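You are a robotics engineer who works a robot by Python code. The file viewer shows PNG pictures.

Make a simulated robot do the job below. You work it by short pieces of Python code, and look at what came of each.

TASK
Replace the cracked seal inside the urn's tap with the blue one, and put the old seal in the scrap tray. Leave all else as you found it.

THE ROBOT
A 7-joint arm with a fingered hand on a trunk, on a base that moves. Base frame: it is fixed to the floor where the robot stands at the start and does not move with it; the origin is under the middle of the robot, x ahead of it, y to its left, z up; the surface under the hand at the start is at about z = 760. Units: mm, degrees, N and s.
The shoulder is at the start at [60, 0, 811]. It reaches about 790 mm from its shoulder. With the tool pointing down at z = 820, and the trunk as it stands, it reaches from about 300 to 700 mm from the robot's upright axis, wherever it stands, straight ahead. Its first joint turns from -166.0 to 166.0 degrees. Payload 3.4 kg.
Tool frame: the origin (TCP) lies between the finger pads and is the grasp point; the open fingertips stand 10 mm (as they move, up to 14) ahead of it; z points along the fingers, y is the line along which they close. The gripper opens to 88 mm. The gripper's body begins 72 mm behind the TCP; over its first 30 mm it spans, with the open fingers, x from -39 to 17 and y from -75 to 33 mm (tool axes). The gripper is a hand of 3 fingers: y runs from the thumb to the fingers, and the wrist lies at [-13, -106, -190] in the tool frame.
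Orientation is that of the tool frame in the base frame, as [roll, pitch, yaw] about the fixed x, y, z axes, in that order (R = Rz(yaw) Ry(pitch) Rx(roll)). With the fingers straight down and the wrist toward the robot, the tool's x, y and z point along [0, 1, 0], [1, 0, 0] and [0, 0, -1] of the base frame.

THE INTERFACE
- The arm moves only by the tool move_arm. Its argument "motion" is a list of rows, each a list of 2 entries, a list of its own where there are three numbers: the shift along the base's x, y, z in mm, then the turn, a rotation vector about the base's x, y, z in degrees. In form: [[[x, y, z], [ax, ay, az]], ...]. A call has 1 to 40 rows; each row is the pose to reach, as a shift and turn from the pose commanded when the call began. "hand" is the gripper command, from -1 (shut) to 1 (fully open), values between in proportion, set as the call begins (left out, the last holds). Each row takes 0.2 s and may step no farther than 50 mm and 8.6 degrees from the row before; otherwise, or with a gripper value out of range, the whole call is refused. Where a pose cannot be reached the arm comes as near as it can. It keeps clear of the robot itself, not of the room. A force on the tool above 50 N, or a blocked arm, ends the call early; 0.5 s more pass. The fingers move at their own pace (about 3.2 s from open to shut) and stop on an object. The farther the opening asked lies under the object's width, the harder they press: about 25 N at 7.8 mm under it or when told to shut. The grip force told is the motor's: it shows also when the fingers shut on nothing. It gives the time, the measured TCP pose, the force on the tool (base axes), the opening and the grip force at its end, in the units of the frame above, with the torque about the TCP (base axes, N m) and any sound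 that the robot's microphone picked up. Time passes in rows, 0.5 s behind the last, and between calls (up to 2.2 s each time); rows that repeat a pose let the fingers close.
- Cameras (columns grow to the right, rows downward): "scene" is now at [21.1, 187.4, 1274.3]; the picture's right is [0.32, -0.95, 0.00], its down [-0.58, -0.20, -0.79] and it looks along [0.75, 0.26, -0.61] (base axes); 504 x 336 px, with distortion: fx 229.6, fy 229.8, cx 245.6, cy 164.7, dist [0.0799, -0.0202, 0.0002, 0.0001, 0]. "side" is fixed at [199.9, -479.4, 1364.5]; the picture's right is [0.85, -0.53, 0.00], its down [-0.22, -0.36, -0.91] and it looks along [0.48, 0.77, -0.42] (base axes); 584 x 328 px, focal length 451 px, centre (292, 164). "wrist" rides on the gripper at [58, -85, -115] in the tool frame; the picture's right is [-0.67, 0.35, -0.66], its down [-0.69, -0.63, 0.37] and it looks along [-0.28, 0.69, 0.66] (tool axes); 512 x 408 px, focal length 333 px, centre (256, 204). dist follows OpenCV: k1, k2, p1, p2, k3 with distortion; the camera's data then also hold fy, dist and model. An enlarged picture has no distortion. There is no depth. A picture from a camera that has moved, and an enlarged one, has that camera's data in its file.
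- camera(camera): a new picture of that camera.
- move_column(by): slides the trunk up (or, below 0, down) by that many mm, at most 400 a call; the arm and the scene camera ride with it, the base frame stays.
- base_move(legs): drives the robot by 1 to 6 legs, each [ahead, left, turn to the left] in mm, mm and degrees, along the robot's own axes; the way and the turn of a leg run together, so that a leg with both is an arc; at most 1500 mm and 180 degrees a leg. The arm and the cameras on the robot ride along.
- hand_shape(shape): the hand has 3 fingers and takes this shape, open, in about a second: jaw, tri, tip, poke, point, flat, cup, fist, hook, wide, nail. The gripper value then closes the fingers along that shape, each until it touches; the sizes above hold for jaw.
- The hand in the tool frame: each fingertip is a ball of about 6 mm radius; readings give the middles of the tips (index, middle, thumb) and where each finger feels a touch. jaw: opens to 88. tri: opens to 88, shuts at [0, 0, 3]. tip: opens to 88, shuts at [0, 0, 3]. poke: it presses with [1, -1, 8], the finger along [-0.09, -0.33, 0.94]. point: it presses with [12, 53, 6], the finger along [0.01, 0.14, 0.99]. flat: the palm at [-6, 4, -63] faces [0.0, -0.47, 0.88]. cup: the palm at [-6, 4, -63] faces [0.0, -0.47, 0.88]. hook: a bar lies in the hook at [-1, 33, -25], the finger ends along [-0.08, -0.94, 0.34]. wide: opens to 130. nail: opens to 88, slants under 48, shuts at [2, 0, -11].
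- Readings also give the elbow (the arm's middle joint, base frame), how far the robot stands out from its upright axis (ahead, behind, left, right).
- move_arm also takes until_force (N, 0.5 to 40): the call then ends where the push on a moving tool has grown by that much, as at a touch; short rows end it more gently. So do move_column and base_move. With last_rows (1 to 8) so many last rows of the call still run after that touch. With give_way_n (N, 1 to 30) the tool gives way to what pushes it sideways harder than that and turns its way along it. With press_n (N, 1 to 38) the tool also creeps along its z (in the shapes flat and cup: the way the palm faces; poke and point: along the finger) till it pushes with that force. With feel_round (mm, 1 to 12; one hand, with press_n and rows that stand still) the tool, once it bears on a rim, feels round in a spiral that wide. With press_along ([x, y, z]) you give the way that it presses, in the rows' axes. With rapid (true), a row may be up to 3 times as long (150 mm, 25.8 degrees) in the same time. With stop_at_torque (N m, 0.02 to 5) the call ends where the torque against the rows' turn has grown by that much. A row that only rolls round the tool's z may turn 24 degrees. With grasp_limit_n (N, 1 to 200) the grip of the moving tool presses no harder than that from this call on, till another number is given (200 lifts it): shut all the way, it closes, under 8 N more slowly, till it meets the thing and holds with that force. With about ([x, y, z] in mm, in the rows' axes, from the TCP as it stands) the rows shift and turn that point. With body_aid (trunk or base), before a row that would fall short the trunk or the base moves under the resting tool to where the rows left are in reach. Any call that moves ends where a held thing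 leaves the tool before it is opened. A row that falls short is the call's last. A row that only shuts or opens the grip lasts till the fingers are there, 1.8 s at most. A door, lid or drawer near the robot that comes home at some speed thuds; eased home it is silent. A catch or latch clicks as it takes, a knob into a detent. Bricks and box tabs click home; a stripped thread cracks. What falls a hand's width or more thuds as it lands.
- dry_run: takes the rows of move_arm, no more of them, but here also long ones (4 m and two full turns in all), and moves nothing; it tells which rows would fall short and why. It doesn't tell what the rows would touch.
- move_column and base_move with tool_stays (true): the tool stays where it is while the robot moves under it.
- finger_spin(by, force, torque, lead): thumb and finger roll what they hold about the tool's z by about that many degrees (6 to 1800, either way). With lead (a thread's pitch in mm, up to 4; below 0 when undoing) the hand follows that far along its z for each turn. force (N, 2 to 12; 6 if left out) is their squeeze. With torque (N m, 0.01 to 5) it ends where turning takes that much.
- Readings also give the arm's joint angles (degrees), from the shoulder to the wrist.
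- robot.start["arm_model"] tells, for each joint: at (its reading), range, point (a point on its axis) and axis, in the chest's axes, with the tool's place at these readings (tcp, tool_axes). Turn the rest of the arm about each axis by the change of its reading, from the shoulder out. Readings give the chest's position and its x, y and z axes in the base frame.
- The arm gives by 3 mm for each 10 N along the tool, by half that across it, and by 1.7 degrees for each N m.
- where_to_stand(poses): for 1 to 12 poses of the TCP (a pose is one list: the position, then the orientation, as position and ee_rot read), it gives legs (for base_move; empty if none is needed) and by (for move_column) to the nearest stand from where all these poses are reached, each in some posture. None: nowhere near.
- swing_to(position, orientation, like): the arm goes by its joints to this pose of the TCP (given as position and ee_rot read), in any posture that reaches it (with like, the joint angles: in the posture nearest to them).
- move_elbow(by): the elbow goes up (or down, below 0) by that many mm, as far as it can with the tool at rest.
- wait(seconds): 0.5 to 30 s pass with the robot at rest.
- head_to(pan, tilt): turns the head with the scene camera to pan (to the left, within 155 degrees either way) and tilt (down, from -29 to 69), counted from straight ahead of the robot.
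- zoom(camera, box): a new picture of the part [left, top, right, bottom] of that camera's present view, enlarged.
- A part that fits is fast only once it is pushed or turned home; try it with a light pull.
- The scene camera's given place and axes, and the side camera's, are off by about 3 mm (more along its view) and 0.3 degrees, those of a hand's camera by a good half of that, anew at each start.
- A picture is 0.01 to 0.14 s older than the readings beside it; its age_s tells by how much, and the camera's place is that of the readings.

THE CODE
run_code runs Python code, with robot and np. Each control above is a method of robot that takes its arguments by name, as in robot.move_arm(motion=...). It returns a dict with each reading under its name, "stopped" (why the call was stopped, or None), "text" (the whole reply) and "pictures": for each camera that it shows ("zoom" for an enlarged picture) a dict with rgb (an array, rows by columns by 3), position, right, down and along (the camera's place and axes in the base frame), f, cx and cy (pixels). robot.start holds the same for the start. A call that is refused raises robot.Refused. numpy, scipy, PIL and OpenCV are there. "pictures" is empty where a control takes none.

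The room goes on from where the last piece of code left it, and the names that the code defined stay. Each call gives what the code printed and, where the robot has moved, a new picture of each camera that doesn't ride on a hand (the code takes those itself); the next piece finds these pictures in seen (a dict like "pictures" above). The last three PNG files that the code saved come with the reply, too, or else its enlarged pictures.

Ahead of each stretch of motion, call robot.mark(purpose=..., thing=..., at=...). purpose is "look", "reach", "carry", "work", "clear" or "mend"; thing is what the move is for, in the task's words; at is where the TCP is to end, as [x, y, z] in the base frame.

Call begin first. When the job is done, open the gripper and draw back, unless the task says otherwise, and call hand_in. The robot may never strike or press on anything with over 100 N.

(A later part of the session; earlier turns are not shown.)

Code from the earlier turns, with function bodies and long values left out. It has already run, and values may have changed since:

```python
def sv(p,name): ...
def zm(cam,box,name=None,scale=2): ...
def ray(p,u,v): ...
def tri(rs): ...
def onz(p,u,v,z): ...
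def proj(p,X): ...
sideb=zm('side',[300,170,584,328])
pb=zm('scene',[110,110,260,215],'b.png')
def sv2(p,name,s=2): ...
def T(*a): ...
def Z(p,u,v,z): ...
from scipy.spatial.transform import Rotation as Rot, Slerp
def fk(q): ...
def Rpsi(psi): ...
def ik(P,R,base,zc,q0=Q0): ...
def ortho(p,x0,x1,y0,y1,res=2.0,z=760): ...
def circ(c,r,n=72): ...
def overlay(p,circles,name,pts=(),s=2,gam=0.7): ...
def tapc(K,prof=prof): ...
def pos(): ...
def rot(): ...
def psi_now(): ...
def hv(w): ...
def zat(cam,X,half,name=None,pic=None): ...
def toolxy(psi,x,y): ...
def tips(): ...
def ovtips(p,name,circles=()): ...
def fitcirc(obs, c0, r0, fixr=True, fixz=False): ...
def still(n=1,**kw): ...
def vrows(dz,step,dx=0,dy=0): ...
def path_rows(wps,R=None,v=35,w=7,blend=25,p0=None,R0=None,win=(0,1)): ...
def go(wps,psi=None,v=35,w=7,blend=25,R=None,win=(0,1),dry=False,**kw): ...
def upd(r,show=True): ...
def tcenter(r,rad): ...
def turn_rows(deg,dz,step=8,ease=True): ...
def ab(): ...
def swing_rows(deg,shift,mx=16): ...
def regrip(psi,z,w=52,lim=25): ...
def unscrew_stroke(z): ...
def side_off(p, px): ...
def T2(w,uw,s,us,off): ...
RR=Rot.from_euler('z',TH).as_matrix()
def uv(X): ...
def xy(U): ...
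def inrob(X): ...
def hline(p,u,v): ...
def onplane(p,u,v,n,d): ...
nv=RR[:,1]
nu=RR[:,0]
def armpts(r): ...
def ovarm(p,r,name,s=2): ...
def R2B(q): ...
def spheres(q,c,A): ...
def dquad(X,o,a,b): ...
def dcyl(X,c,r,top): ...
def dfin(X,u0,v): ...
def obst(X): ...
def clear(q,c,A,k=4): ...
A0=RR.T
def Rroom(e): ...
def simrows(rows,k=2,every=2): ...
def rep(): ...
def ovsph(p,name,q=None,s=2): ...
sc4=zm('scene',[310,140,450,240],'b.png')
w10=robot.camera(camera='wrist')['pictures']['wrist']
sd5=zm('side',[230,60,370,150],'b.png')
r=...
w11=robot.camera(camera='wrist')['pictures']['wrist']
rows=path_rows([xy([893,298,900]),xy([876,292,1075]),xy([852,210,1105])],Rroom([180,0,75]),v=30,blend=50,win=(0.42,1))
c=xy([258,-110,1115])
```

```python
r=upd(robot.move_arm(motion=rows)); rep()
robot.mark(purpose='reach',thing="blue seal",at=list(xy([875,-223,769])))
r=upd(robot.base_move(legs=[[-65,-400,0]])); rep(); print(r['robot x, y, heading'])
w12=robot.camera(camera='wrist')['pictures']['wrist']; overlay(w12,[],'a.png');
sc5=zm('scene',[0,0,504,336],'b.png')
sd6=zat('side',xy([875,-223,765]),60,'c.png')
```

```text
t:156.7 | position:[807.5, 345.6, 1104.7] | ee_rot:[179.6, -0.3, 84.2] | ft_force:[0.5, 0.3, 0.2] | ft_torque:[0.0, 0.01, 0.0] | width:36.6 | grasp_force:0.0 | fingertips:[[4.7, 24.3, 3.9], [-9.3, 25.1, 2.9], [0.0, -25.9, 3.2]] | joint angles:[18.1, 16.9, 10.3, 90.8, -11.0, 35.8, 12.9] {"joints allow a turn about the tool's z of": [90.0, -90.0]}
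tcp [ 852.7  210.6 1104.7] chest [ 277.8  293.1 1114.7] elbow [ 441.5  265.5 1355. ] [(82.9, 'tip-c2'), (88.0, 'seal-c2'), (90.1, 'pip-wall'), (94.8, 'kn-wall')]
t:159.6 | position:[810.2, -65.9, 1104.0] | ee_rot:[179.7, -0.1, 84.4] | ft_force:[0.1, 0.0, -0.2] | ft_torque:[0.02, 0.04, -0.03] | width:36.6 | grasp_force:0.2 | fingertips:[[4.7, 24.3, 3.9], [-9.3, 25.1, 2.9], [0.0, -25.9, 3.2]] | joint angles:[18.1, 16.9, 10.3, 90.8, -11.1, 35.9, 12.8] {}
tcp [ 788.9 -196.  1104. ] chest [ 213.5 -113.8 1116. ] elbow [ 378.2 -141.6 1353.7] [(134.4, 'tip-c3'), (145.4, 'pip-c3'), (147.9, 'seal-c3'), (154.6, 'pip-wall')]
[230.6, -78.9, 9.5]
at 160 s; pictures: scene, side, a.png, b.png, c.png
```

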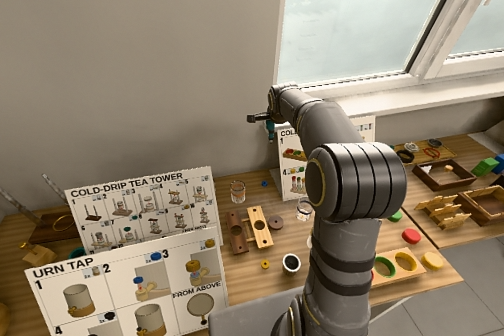

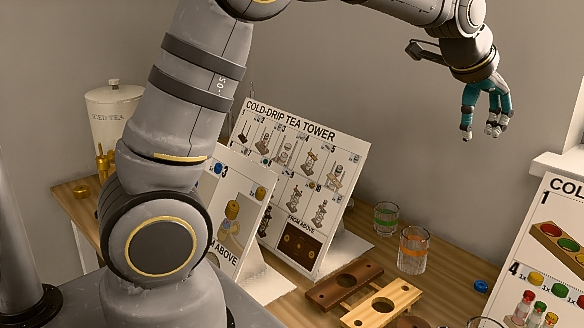

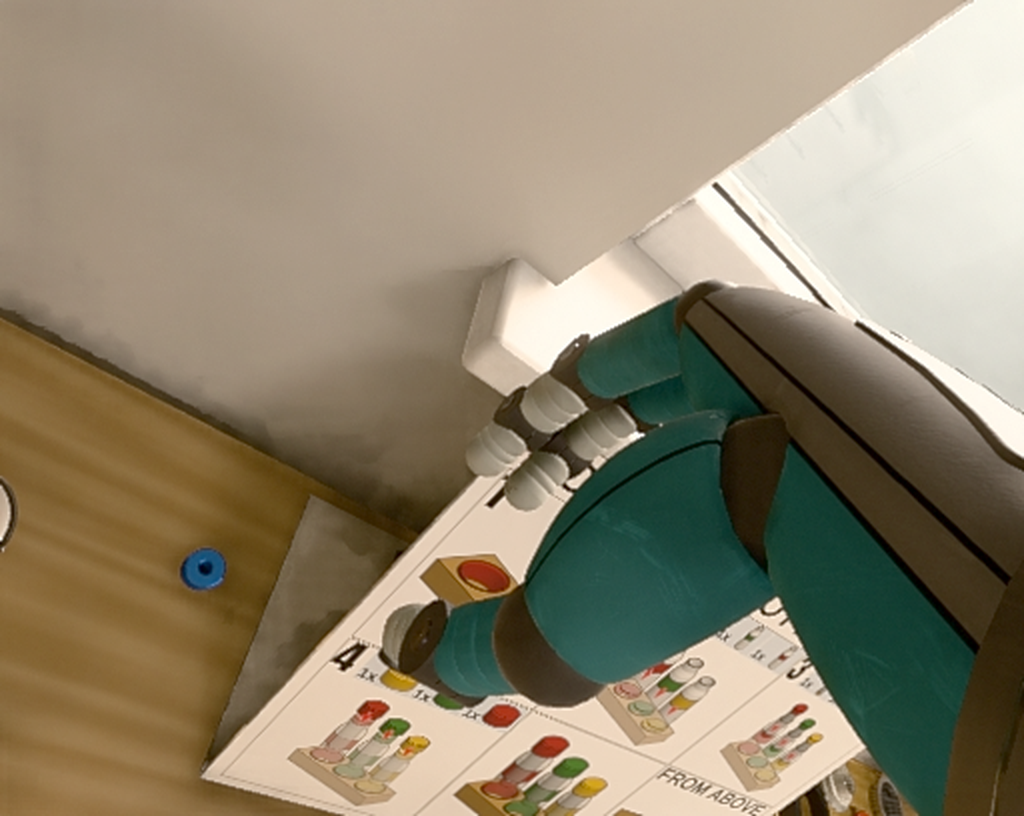

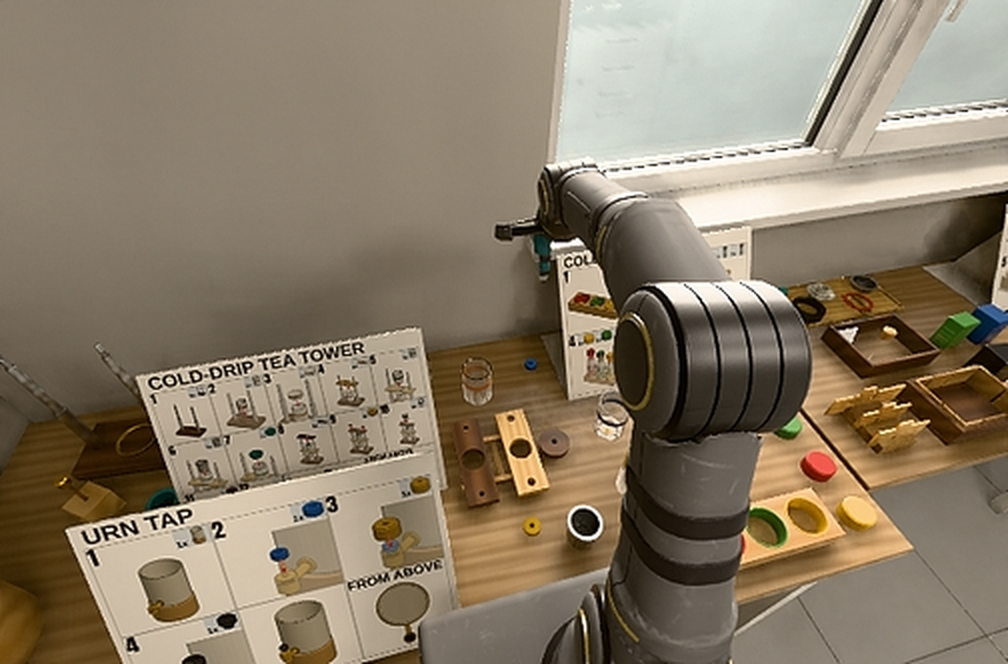

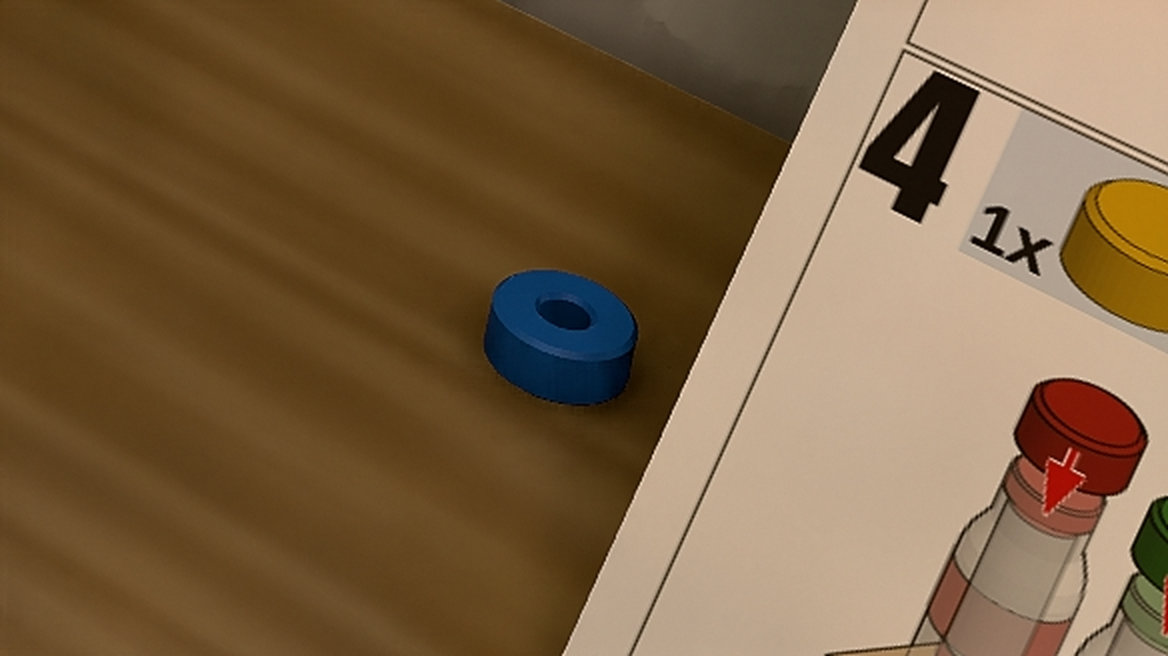

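```python
wb1=zat('wrist',xy([875,-223,765]),40,'a.png',w12)
print('blue',uv(Z(w12,205,568,768.5)),uv(Z(sd6,563,311,768.5)),T((w12,205,568),(sd6,563,311)))
print('c3BL',uv(Z(w12,201,776,759)),'foot',uv(Z(w12,310,495,759)),'edge',uv(onplane(w12,478,478,nv,-277)))
sdf=robot.camera(camera='side')['pictures']['side']
x,e=T((w12,497,343),(sdf,1068,320)); print('sill',uv(x),e, uv(onplane(w12,515,259,nu,991)))
x,e=T((sc5,476,369),(sideb,476,268)); print('og',uv(x),e)
rows=path_rows([xy([835,-205,960]),xy([875,-221,860]),xy([875,-223,800])],Rroom([180,0,76]),v=32,blend=40)
simrows(rows,3,1); print(robot.dry_run(motion=rows)['text'])
```

```text
blue [ 866.5 -220.   768.5] [ 873.1 -218.4  768.5] (array([890. , -77.1, 773.2]), array([1.2, 1.2]))
c3BL [ 757.5 -271.6  759. ] foot [ 949.9 -269.8  759. ] edge [ 893.  -277.   974.2]
sill [ 927.8 -238.6 1028.3] [2.7 2.7] [ 991.  -238.9 1021.4]
og [825.7 -87.8 843.3] [0.5 0.5]
0 [ 792.6 -196.7 1092.3] [ 17.8  18.2   9.9  91.5 -11.8  33.8  13.4] 0.0 [(124.7, 'tip-c3'), (133.9, 'pip-c3'), (138.8, 'seal-c3')]
1 [ 800.1 -198.2 1069. ] [ 17.1  21.2   9.2  91.7 -13.   30.6  14.5] 0.0 [(108.3, 'tip-c3'), (113.7, 'pip-c3'), (122.5, 'seal-c3')]
2 [ 809.5 -200.  1039.7] [ 16.1  25.3   8.   91.4 -14.4  26.9  15.7] 0.0 [(88.8, 'tip-c3'), (91.0, 'pip-c3'), (102.8, 'seal-c3')]
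3 [ 818.8 -201.8 1010.5] [ 15.   29.7   6.7  90.4 -15.6  23.5  16.9] 0.0 [(70.8, 'tip-c3'), (72.0, 'pip-c3'), (84.4, 'seal-c3')]
4 [ 828.3 -203.8  981.4] [ 13.9  34.5   5.4  88.7 -16.5  20.5  17.9] 0.0 [(55.1, 'pip-c3'), (55.5, 'tip-c3'), (66.9, 'kn-c3')]
5 [ 838.5 -206.8  952.5] [ 13.2  39.6   4.4  86.  -17.   18.   18.5] 0.0 [(41.3, 'pip-c3'), (44.1, 'tip-c3'), (48.5, 'kn-c3')]
6 [ 849.4 -210.8  924.1] [ 12.9  45.2   3.7  82.2 -17.4  16.1  18.6] 0.0 [(32.8, 'kn-c3'), (34.0, 'pip-c3'), (39.3, 'palm-c3')]
7 [ 860.6 -215.3  895.9] [ 12.9  51.2   3.4  77.4 -17.6  14.9  18.5] 0.0 [(22.0, 'palm-c3'), (24.6, 'kn-c3'), (37.1, 'pip-c3')]
8 [ 870.5 -219.4  867.1] [ 13.   57.3   3.3  72.2 -17.8  14.   18.2] 0.0 [(12.9, 'palm-c3'), (28.4, 'kn-c3'), (43.9, 'l6-c3')]
9 [ 874.8 -221.7  836.8] [ 12.8  62.8   2.9  68.3 -18.   12.4  18.3] 0.0 [(15.3, 'palm-c3'), (28.3, 'l6-c3'), (39.2, 'kn-c3')]
10 [ 875.  -222.6  812.3] [ 12.5  66.7   2.2  66.  -18.   10.7  18.6] 0.0 [(16.9, 'palm-c3'), (19.5, 'l6-c3'), (37.4, 'seal-table')]
11 [ 875. -223.  800.] [ 12.4  68.8   2.   64.6 -18.1  10.   18.7] 0.0 [(15.7, 'l6-c3'), (17.0, 'palm-c3'), (25.2, 'seal-table')]
every row is in reach
fingertips at the last pose, as now bent (base frame): [[924.0, -75.0, 797.0], [923.0, -89.0, 798.0], [873.0, -76.0, 798.0]]
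at 160 s; pictures: scene, side, a.png
```

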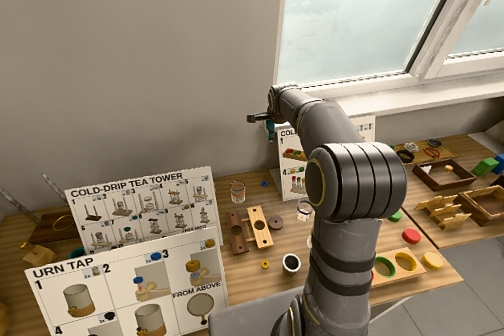

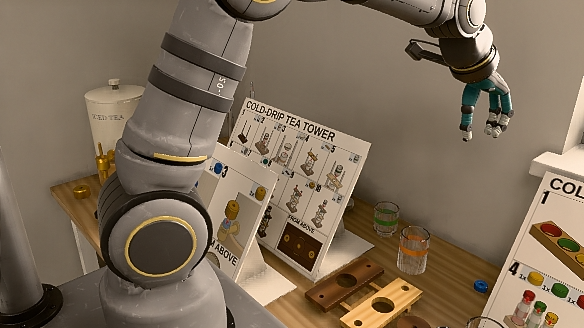

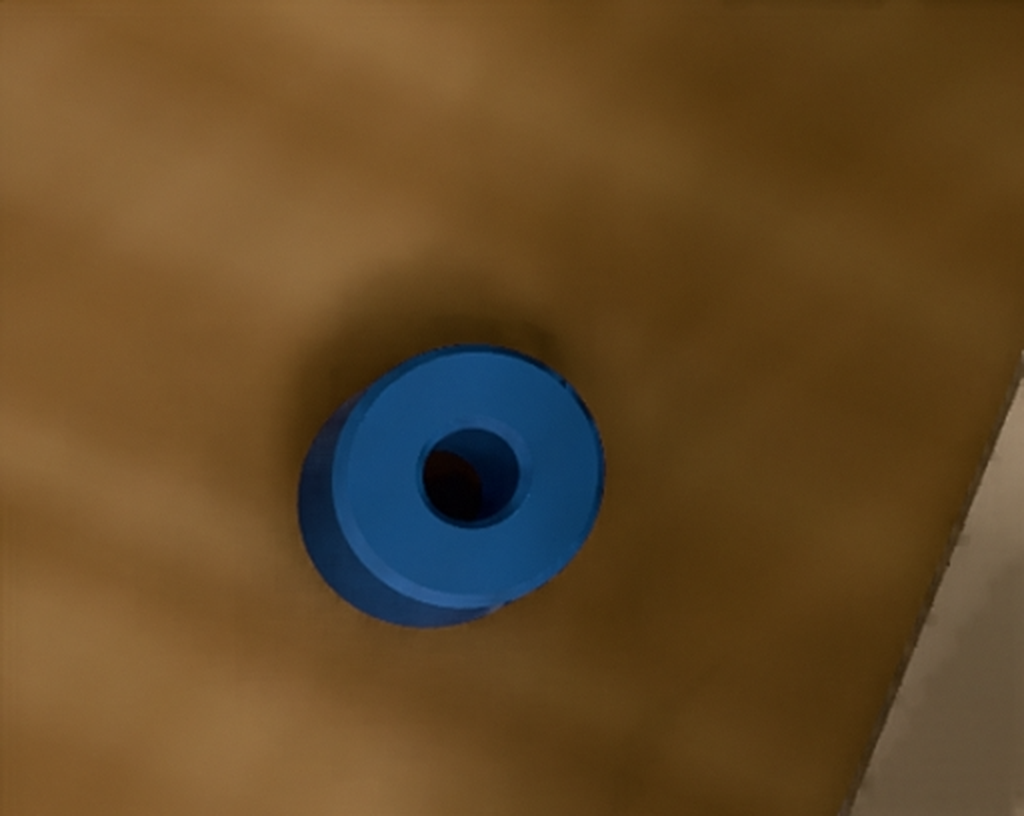

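```python
rows=path_rows([xy([830,-202,960]),xy([866,-214,860]),xy([867,-218,798])],Rroom([180,0,76]),v=32,blend=40)
r=upd(robot.move_arm(motion=rows,hand=hv(42))); rep()
wb2=zm('wrist',[100,140,360,350],'a.png')
sd7=zat('side',xy([867,-220,782]),50,'b.png')
zat('scene',xy([830,-180,820]),130,'c.png');
```

```text
t:162.3 | position:[892.6, -73.4, 797.5] | ee_rot:[-179.9, 0.1, 85.5] | ft_force:[0.0, 0.4, 0.3] | ft_torque:[-0.02, 0.02, 0.03] | width:40.7 | grasp_force:0.2 | fingertips:[[5.3, 26.7, 3.3], [-8.6, 26.7, 2.8], [-0.6, -28.6, 2.7]] | joint angles:[10.9, 67.1, 0.5, 68.1, -17.4, 8.3, 19.8] {"joints allow a turn about the tool's z of": [60.0, -50.0]}
tcp [ 869.  -216.7  797.5] chest [ 214.1 -113.6 1116.1] elbow [ 520.3 -159.8 1187.1] [(23.7, 'palm-c3'), (24.3, 'seal-table'), (24.6, 'l6-c3'), (28.3, 'tip-table')]
at 163 s; pictures: scene, side, a.png, b.png, c.png
```

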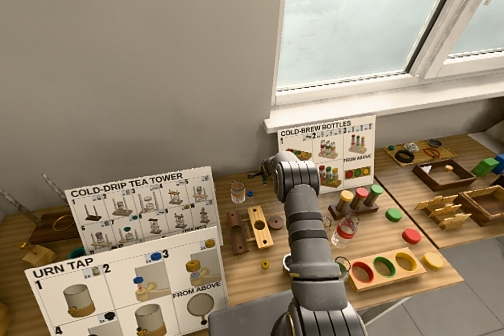

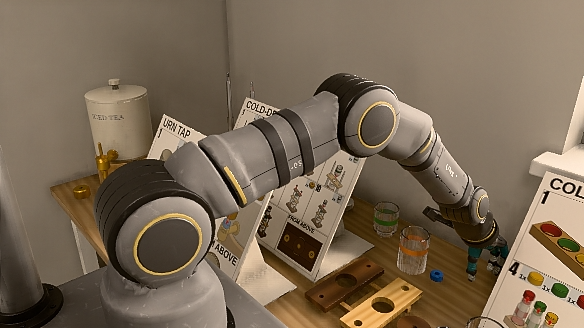

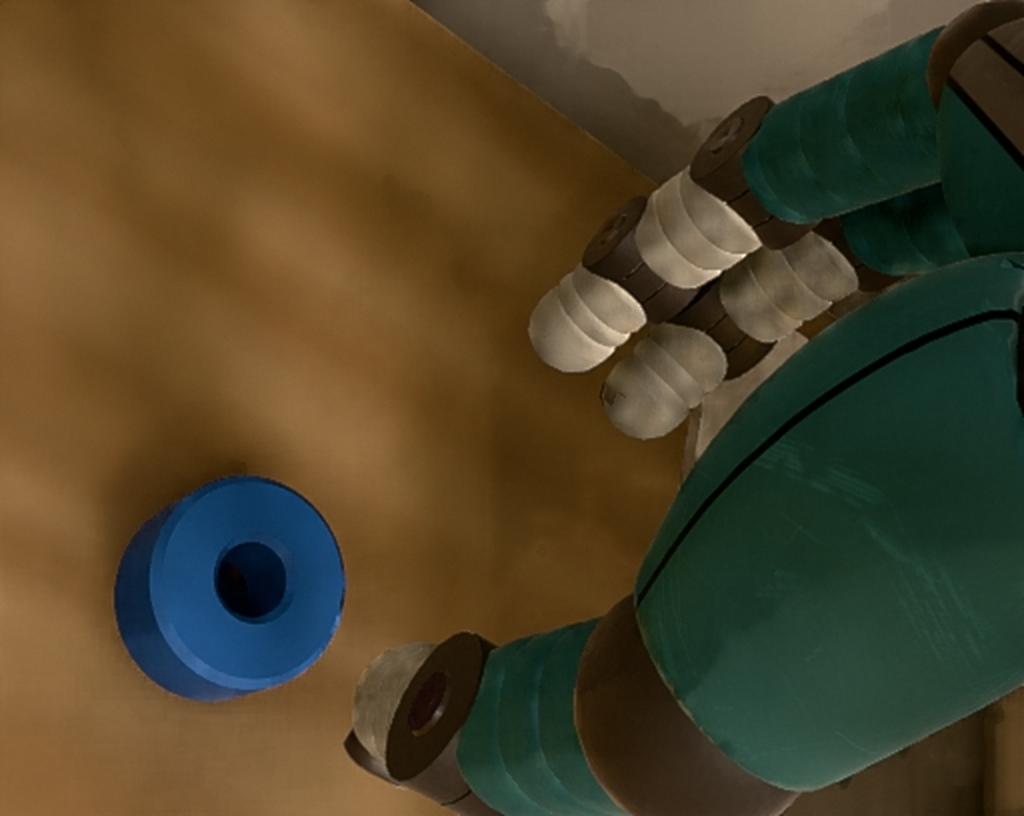

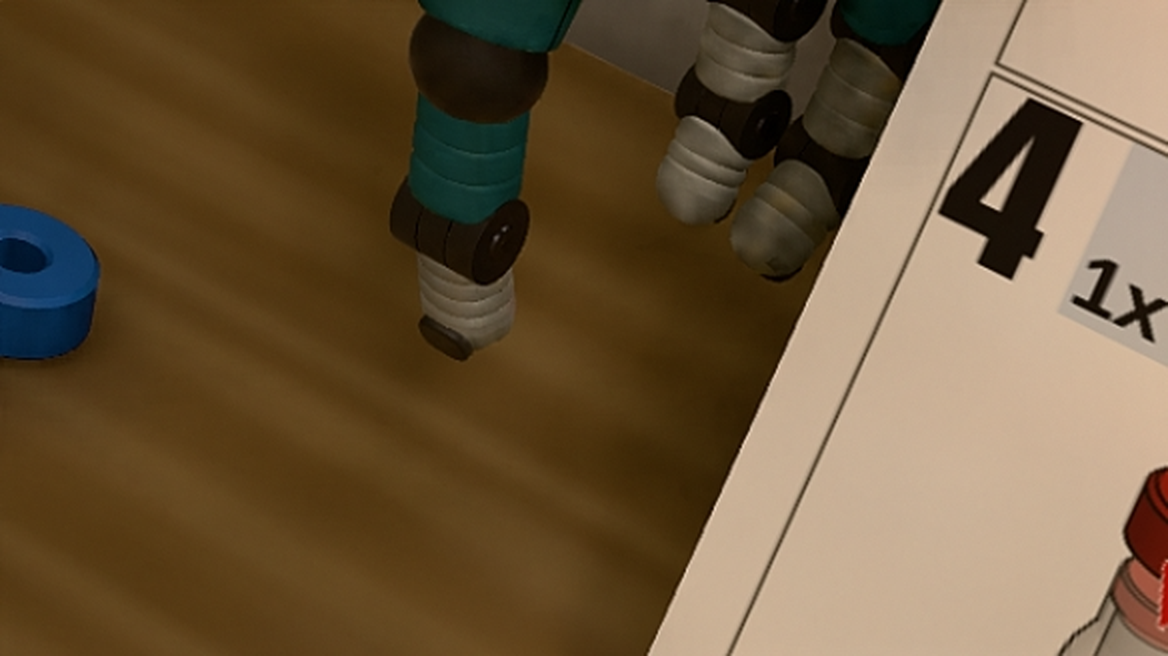

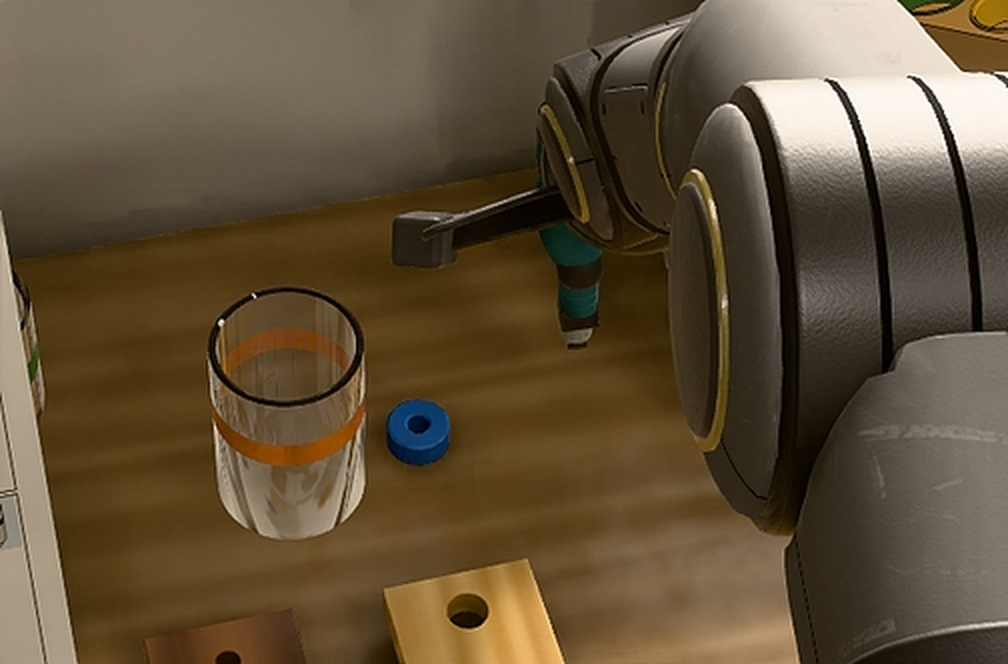

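```python
B=Z(wb2,251,579,768.5); print(uv(B))
sd8=zat('side',B+[0,0,30],80,'a.png')
sc6=zat('scene',B+[0,0,20],90,'b.png')
w13=robot.camera(camera='wrist')['pictures']['wrist']; overlay(w13,[],'c.png');
ob=[(150,580),(170,510),(200,487),(245,476),(300,498),(335,545),(345,588),(325,650),(290,678),(245,690),(190,670),(162,630)]
x,e=fitcirc([(wb2,ob)],B,12.0,True); print(uv(x[:3]),e)
print(proj(sd8,B)*2,proj(sc6,B)*2)
```

```text
[ 854.3 -195.8  768.5]
[ 851.8 -193.4  774.8] 1.3716256967516482
[569.6 432. ] [516.6 383.6]
at 163 s; pictures: a.png, b.png, c.png
```

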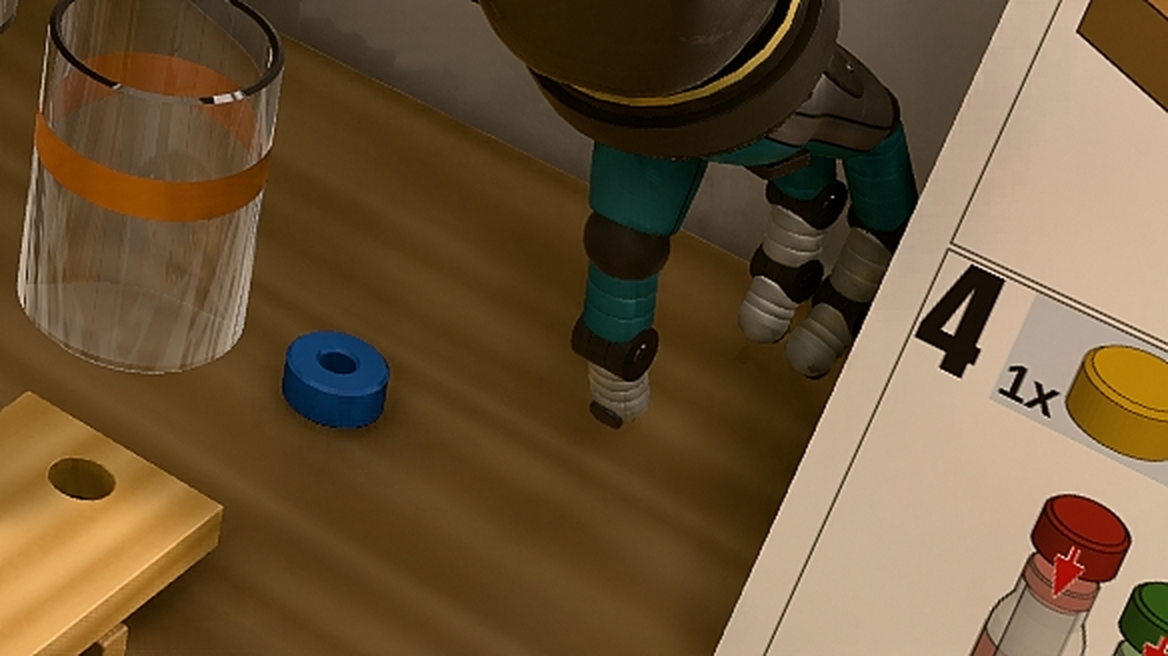

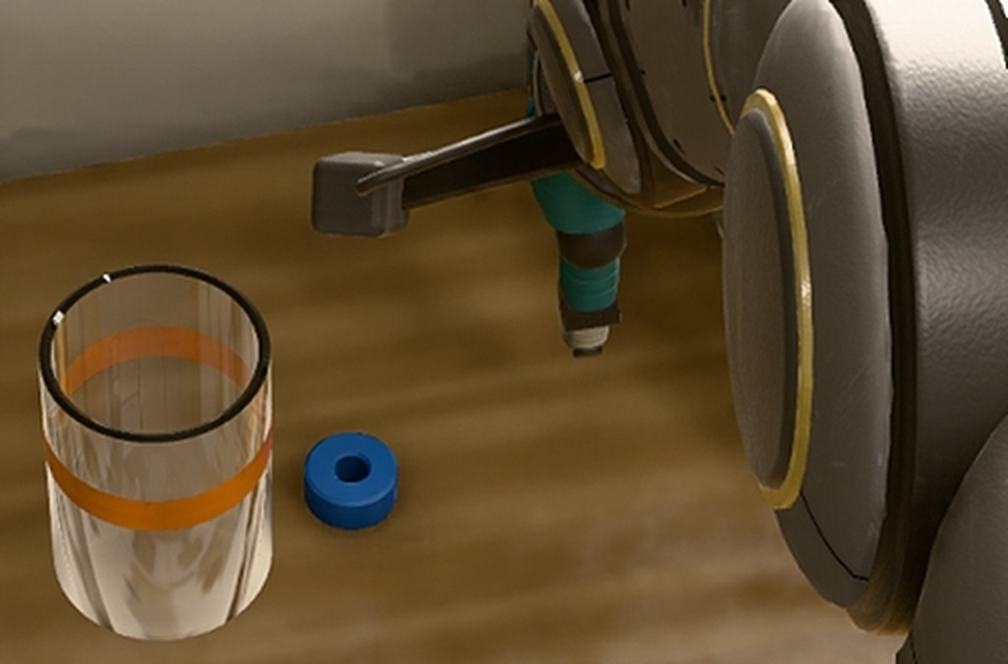

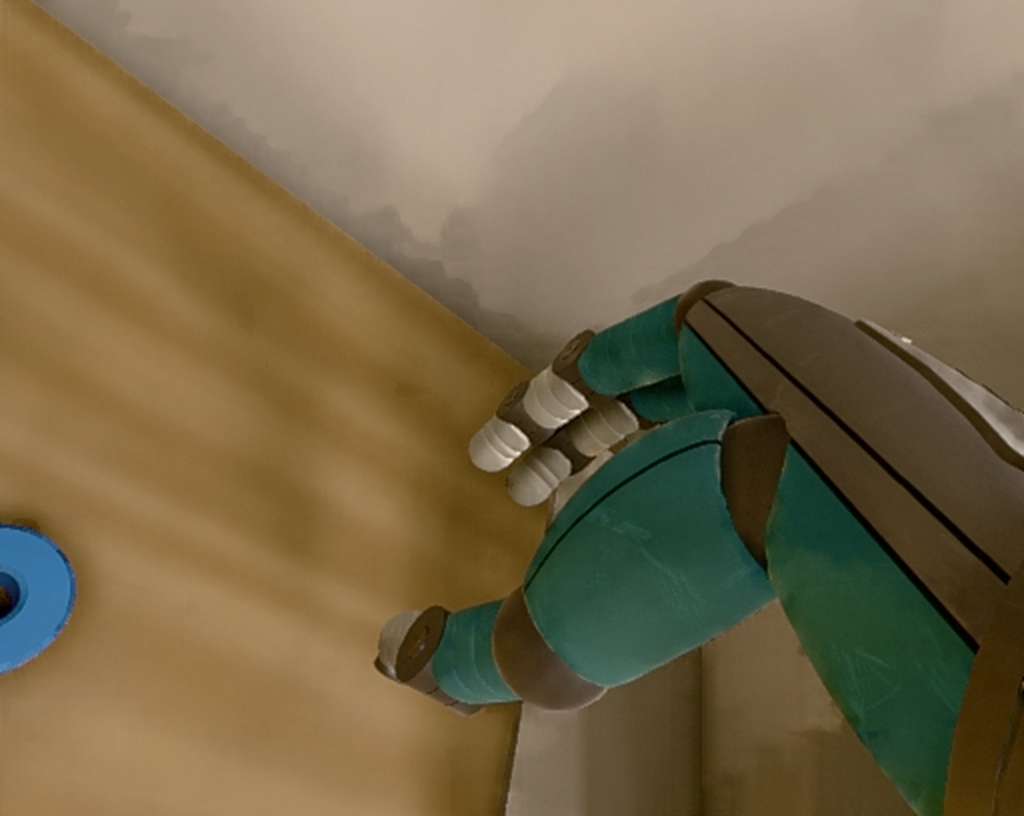

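```python
print('side',uv(Z(sd8,338,359,773)),'scene',uv(Z(sc6,351,467,773)),'wrist',uv(Z(w13,-2,600,770)))
ob=[(0,524),(30,528),(55,545),(70,568),(76,592),(68,622),(48,650),(20,669),(0,674)]
x,e=fitcirc([(w13,ob)],xy([830,-143,770]),12.4,True); print(uv(x[:3]),e)
x,e=fitcirc([(w13,ob)],xy([830,-143,769]),12.4,False,True); print(uv(x[:3]),x[3],e)
g1=[(40,355),(80,283),(160,265),(235,290),(271,350),(235,418),(150,442),(70,415)]
g2=[(50,15),(75,68),(140,98),(205,104),(262,84),(285,45),(265,0)]
x,e=fitcirc([(sc6,g1),(sd8,g2)],xy([825,-88,845]),30,False); print('glass',uv(x[:3]),x[3],e)
s1=[(305,470),(350,433),(398,470),(351,508)]; s2=[(286,355),(335,332),(390,370),(345,397)]
x,e=fitcirc([(sc6,s1),(sd8,s2)],xy([830,-143,770]),12,False); print('seal',uv(x[:3]),x[3],e)
print('board corners',uv(Z(sd8,223,507,790)),uv(Z(sd8,30,391,790)))
```

```text
side [ 830.5 -144.8  773. ] scene [ 833.6 -143.1  773. ] wrist [ 825.8 -142.8  770. ]
[ 824.5 -141.2  774.4] 0.9476957880866568
[ 825.5 -141.2  777.9] 12.886085935148314 0.9477936715546925
glass [825.  -88.7 845.6] 29.480222024077595 3.8372142463611936
seal [ 834.6 -143.4  768.9] 12.760856136462145 1.9765735248950858
board corners [ 742.7 -167.5  790. ] [ 743.1 -112.5  790. ]
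at 163 s; pictures: none, as the robot has not moved
```

```python
RB=RR@Rot.from_euler('x',6,degrees=True).as_matrix()@Rot.from_euler('xyz',[180,0,88],degrees=True).as_matrix()
print('wrist offset in room',RR.T@RB@[-13,-106,-190])
rows=path_rows([xy([826,-146,792])],RB,v=20)
simrows(rows,4,1); print(robot.dry_run(motion=rows)['text'])
robot.mark(purpose='reach',thing="blue seal (at its new place)",at=list(xy([826,-142,768])))
r=upd(robot.move_arm(motion=rows)); rep()
wb3=zm('wrist',[100,140,360,350],'a.png')
sd9=zat('side',xy([826,-130,810]),75,'b.png')
sc7=zat('scene',xy([826,-130,810]),75,'c.png');
```

```text
wrist offset in room [-106.4  -29.1  188. ]
0 [ 865.1 -210.3  797. ] [ 11.5  66.7   1.7  69.5 -17.9   7.2  18.8] 0.0 [(21.9, 'seal-table'), (25.8, 'tip-table'), (27.7, 'palm-c3'), (28.3, 'l6-c3')]
1 [ 857.3 -197.4  796. ] [ 12.8  65.2   4.1  73.1 -18.8   5.2  17.3] 0.0 [(20.9, 'seal-table'), (24.8, 'tip-table'), (37.6, 'palm-c3'), (38.6, 'cam-og')]
2 [ 847.5 -181.3  794.8] [ 14.5  63.7   7.2  77.1 -20.1   3.1  15.5] 0.0 [(19.6, 'seal-table'), (23.4, 'tip-table'), (40.1, 'cam-og'), (40.5, 'th-og')]
3 [ 837.7 -165.3  793.5] [ 16.4  62.5  10.4  80.8 -21.6   1.2  13.8] 0.0 [(18.4, 'seal-table'), (22.1, 'tip-table'), (28.9, 'seal-og'), (29.7, 'tip-og')]
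4 [ 829.9 -152.4  792.5] [ 18.   61.8  13.   83.4 -22.8  -0.2  12.5] 0.0 [(14.8, 'seal-og'), (17.4, 'seal-table'), (18.5, 'tip-og'), (21.1, 'tip-table')]
5 [ 826. -146.  792.] [ 18.8  61.6  14.2  84.6 -23.5  -0.8  11.9] 0.0 [(7.9, 'seal-og'), (13.4, 'tip-og'), (16.9, 'seal-table'), (17.4, 'palm-og')]
every row is in reach
fingertips at the last pose, as now bent (base frame): [[863.0, -3.0, 790.0], [865.0, -17.0, 789.0], [809.0, -15.0, 790.0]]
t:164.4 | position:[836.9, -13.3, 794.6] | ee_rot:[-179.9, -5.9, 96.8] | ft_force:[-0.6, 0.1, 0.0] | ft_torque:[-0.05, 0.01, 0.02] | width:40.7 | grasp_force:0.1 | fingertips:[[5.3, 26.7, 3.3], [-8.6, 26.7, 2.8], [-0.6, -28.6, 2.7]] | joint angles:[18.6, 60.8, 13.7, 85.4, -22.3, -1.1, 11.5] {"joints allow a turn about the tool's z of": [90.0, -70.0]}
tcp [ 823.8 -148.4  794.6] chest [ 213.9 -113.6 1116. ] elbow [ 507.8 -183.6 1215. ] [(9.9, 'seal-og'), (15.6, 'tip-og'), (19.8, 'seal-table'), (20.4, 'palm-og')]
at 164 s; pictures: scene, side, a.png, b.png, c.png
```

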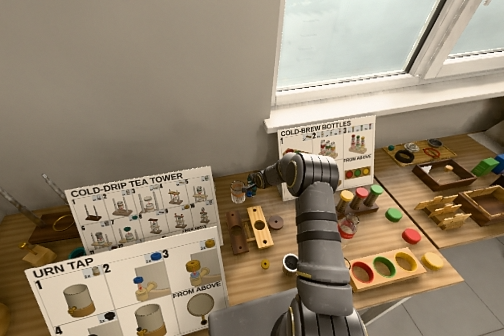

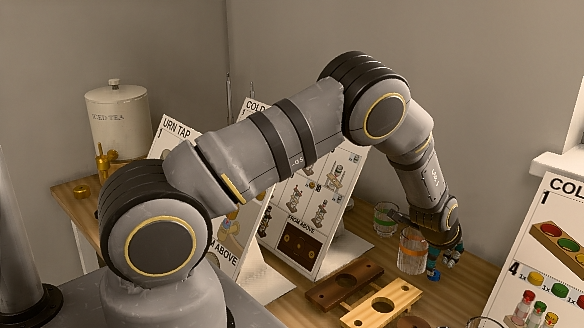

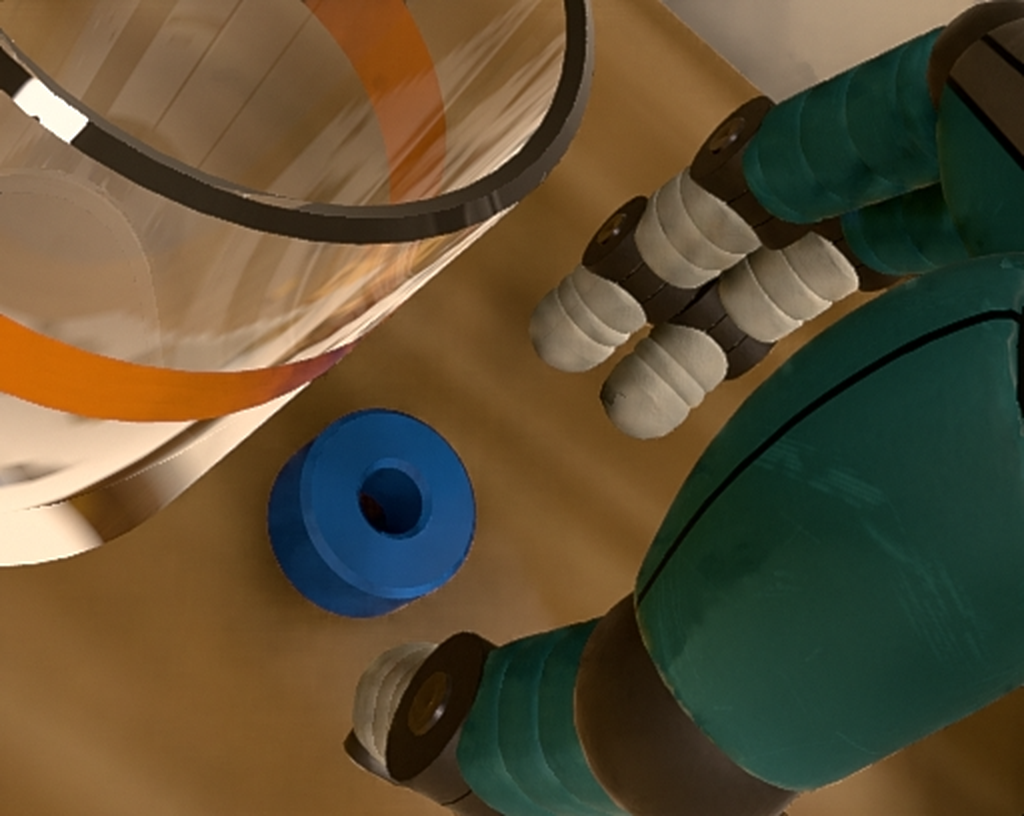

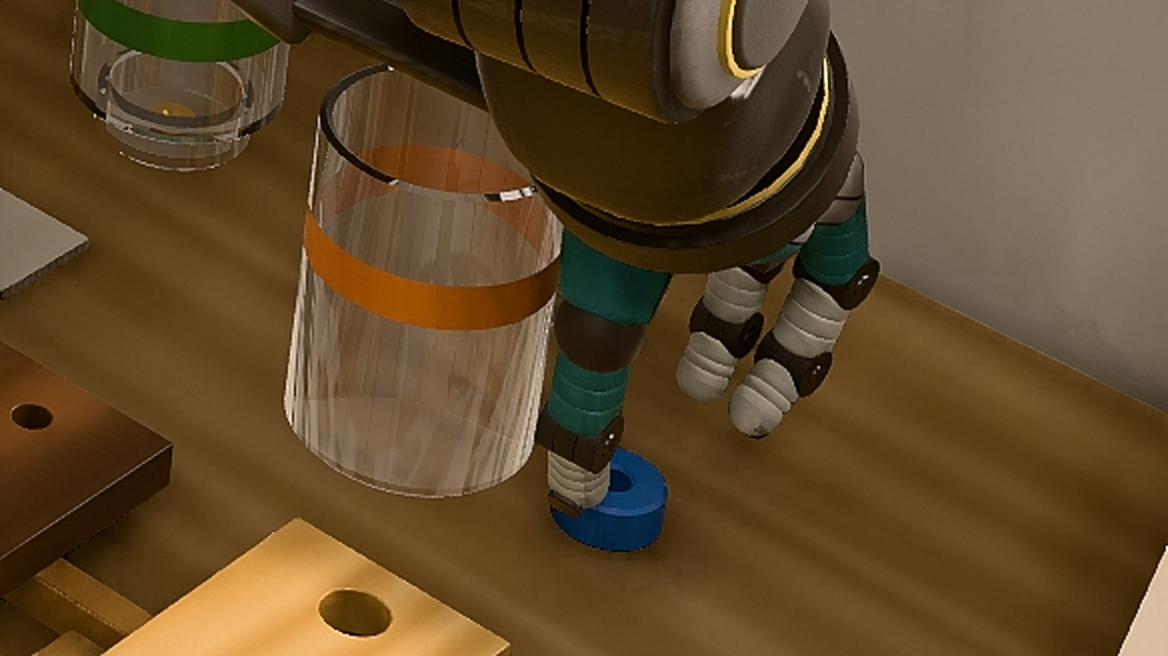

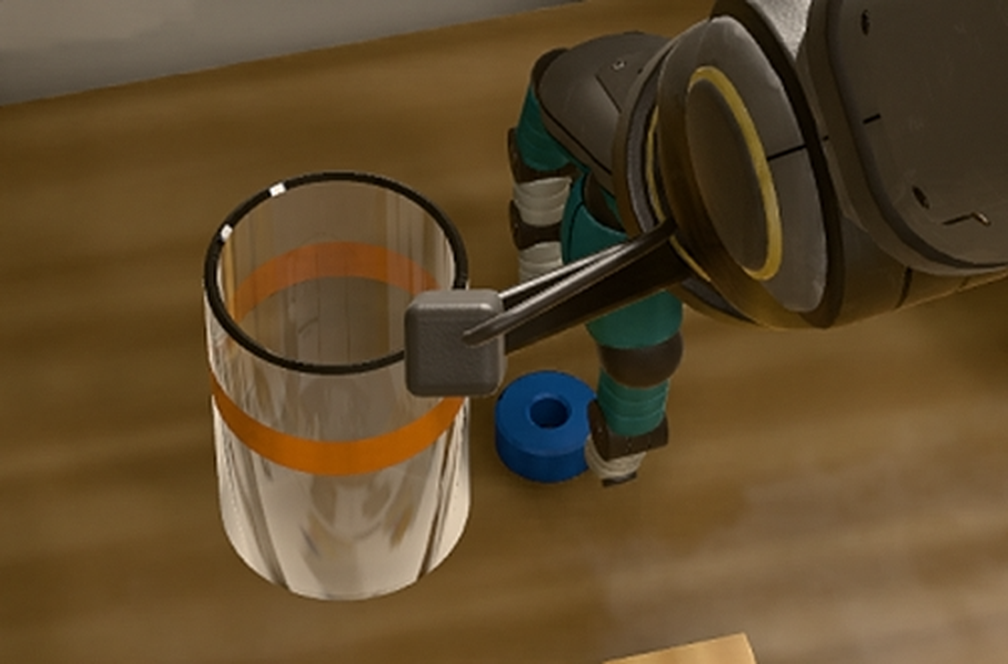

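```python
off,d=side_off(sd9,[(704,374),(756,409),(582,486)]); print(off,d)
b=T2(wb3,(393,498),sd9,(613,479),off); print(uv(b[0]),b[1])
ob=[(299,500),(312,450),(345,418),(385,408),(430,426),(464,467),(476,517),(460,568),(425,594),(390,600),(345,583),(313,548)]
for rad in (12,12.5):
    x,e=fitcirc([(wb3,ob)],b[0],rad,True); print(rad,uv(x[:3]),e)
gl=[(70,146),(150,190),(250,228),(360,245),(450,232),(530,195),(575,135),(594,60),(590,0)]
x,e=fitcirc([(wb3,gl)],xy([821,-88,845]),30,True); print('glass',uv(x[:3]),e)
print(uv(tips()[0]),uv(tips()[1]),uv(tips()[2]))
ovtips(sc7,'a.png')
```

```text
[11.5 -1.6] [[11.1 -3.5]
 [11.5 -1. ]
 [12.  -0.2]]
[ 825.3 -138.1  771.4] [0.9 0.9]
12 [ 820.4 -136.   776.4] 0.8539852169559494
12.5 [ 823.8 -137.6  770.6] 0.8539803751434883
glass [820.  -86.8 841.8] 0.7838936322446868
[ 850.7 -143.9  791.8] [ 850.1 -157.8  790.9] [ 795.2 -147.4  791.9]
[545.2 296.3] 25.438851319849004
[602.5 289.9] 25.373509375840285
[621.  477.3] 26.43154994275158
at 164 s; pictures: a.png
```

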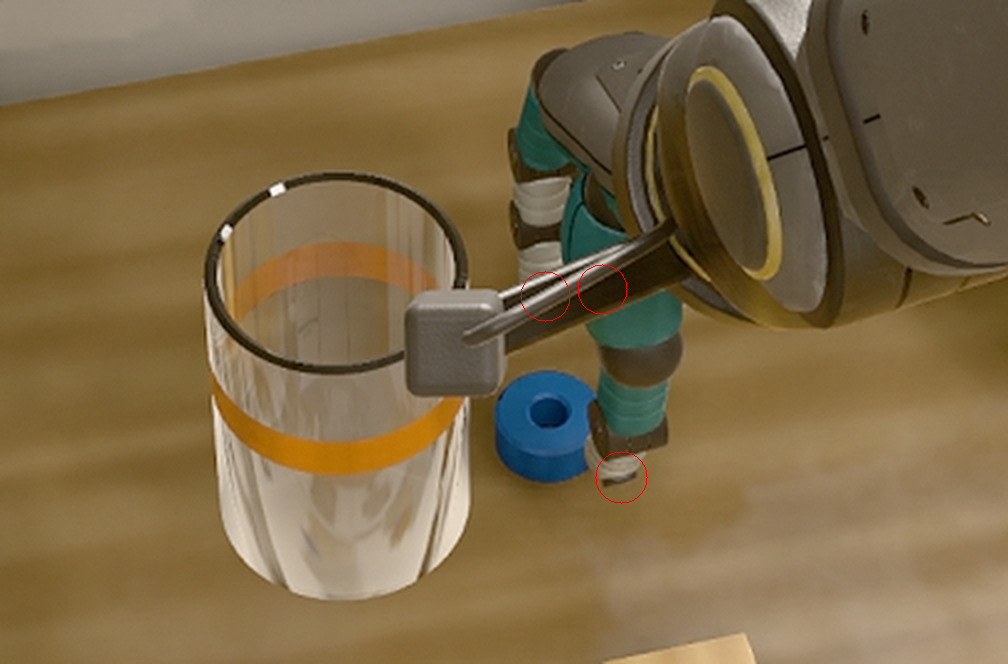

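```python
tg=xy([825.2,-137.3,770.5])
rows=path_rows([xy([825,-139,781]),tg],RB,v=5,blend=6)
r=upd(robot.move_arm(motion=rows,until_force=2.5)); rep()
wb4=zm('wrist',[120,170,340,345],'a.png')
sd10=zat('side',xy([826,-135,780]),40,'b.png')
zat('scene',xy([826,-130,800]),65,'c.png');
```

```text
t:166.8 | position:[837.6, -1.0, 771.3] | ee_rot:[-180.0, -5.8, 97.2] | ft_force:[-0.1, -0.2, 1.8] | ft_torque:[-0.03, -0.06, -0.01] | width:40.7 | grasp_force:0.1 | fingertips:[[5.3, 26.7, 3.3], [-8.5, 25.4, 2.9], [-0.6, -28.6, 2.7]] | joint angles:[15.5, 64.7, 11.6, 82.7, -21.2, -2.9, 11.9] {'stopped': "stopped in row 8: the force on the tool changed by as much as was asked; the commanded pose now lies on the row's line, as far along as the tool got", 'touch': [None, [-13.4, 25.1, 10.2], None], "joints allow a turn about the tool's z of": [90.0, -70.0]}
tcp [ 826.4 -136.3  771.3] chest [ 213.6 -113.6 1116. ] elbow [ 517.9 -170.1 1197.8] [(-3.2, 'seal-table'), (-1.4, 'seal-og'), (0.5, 'tip-table'), (2.9, 'palm-og')]
at 167 s; pictures: scene, side, a.png, b.png, c.png
```

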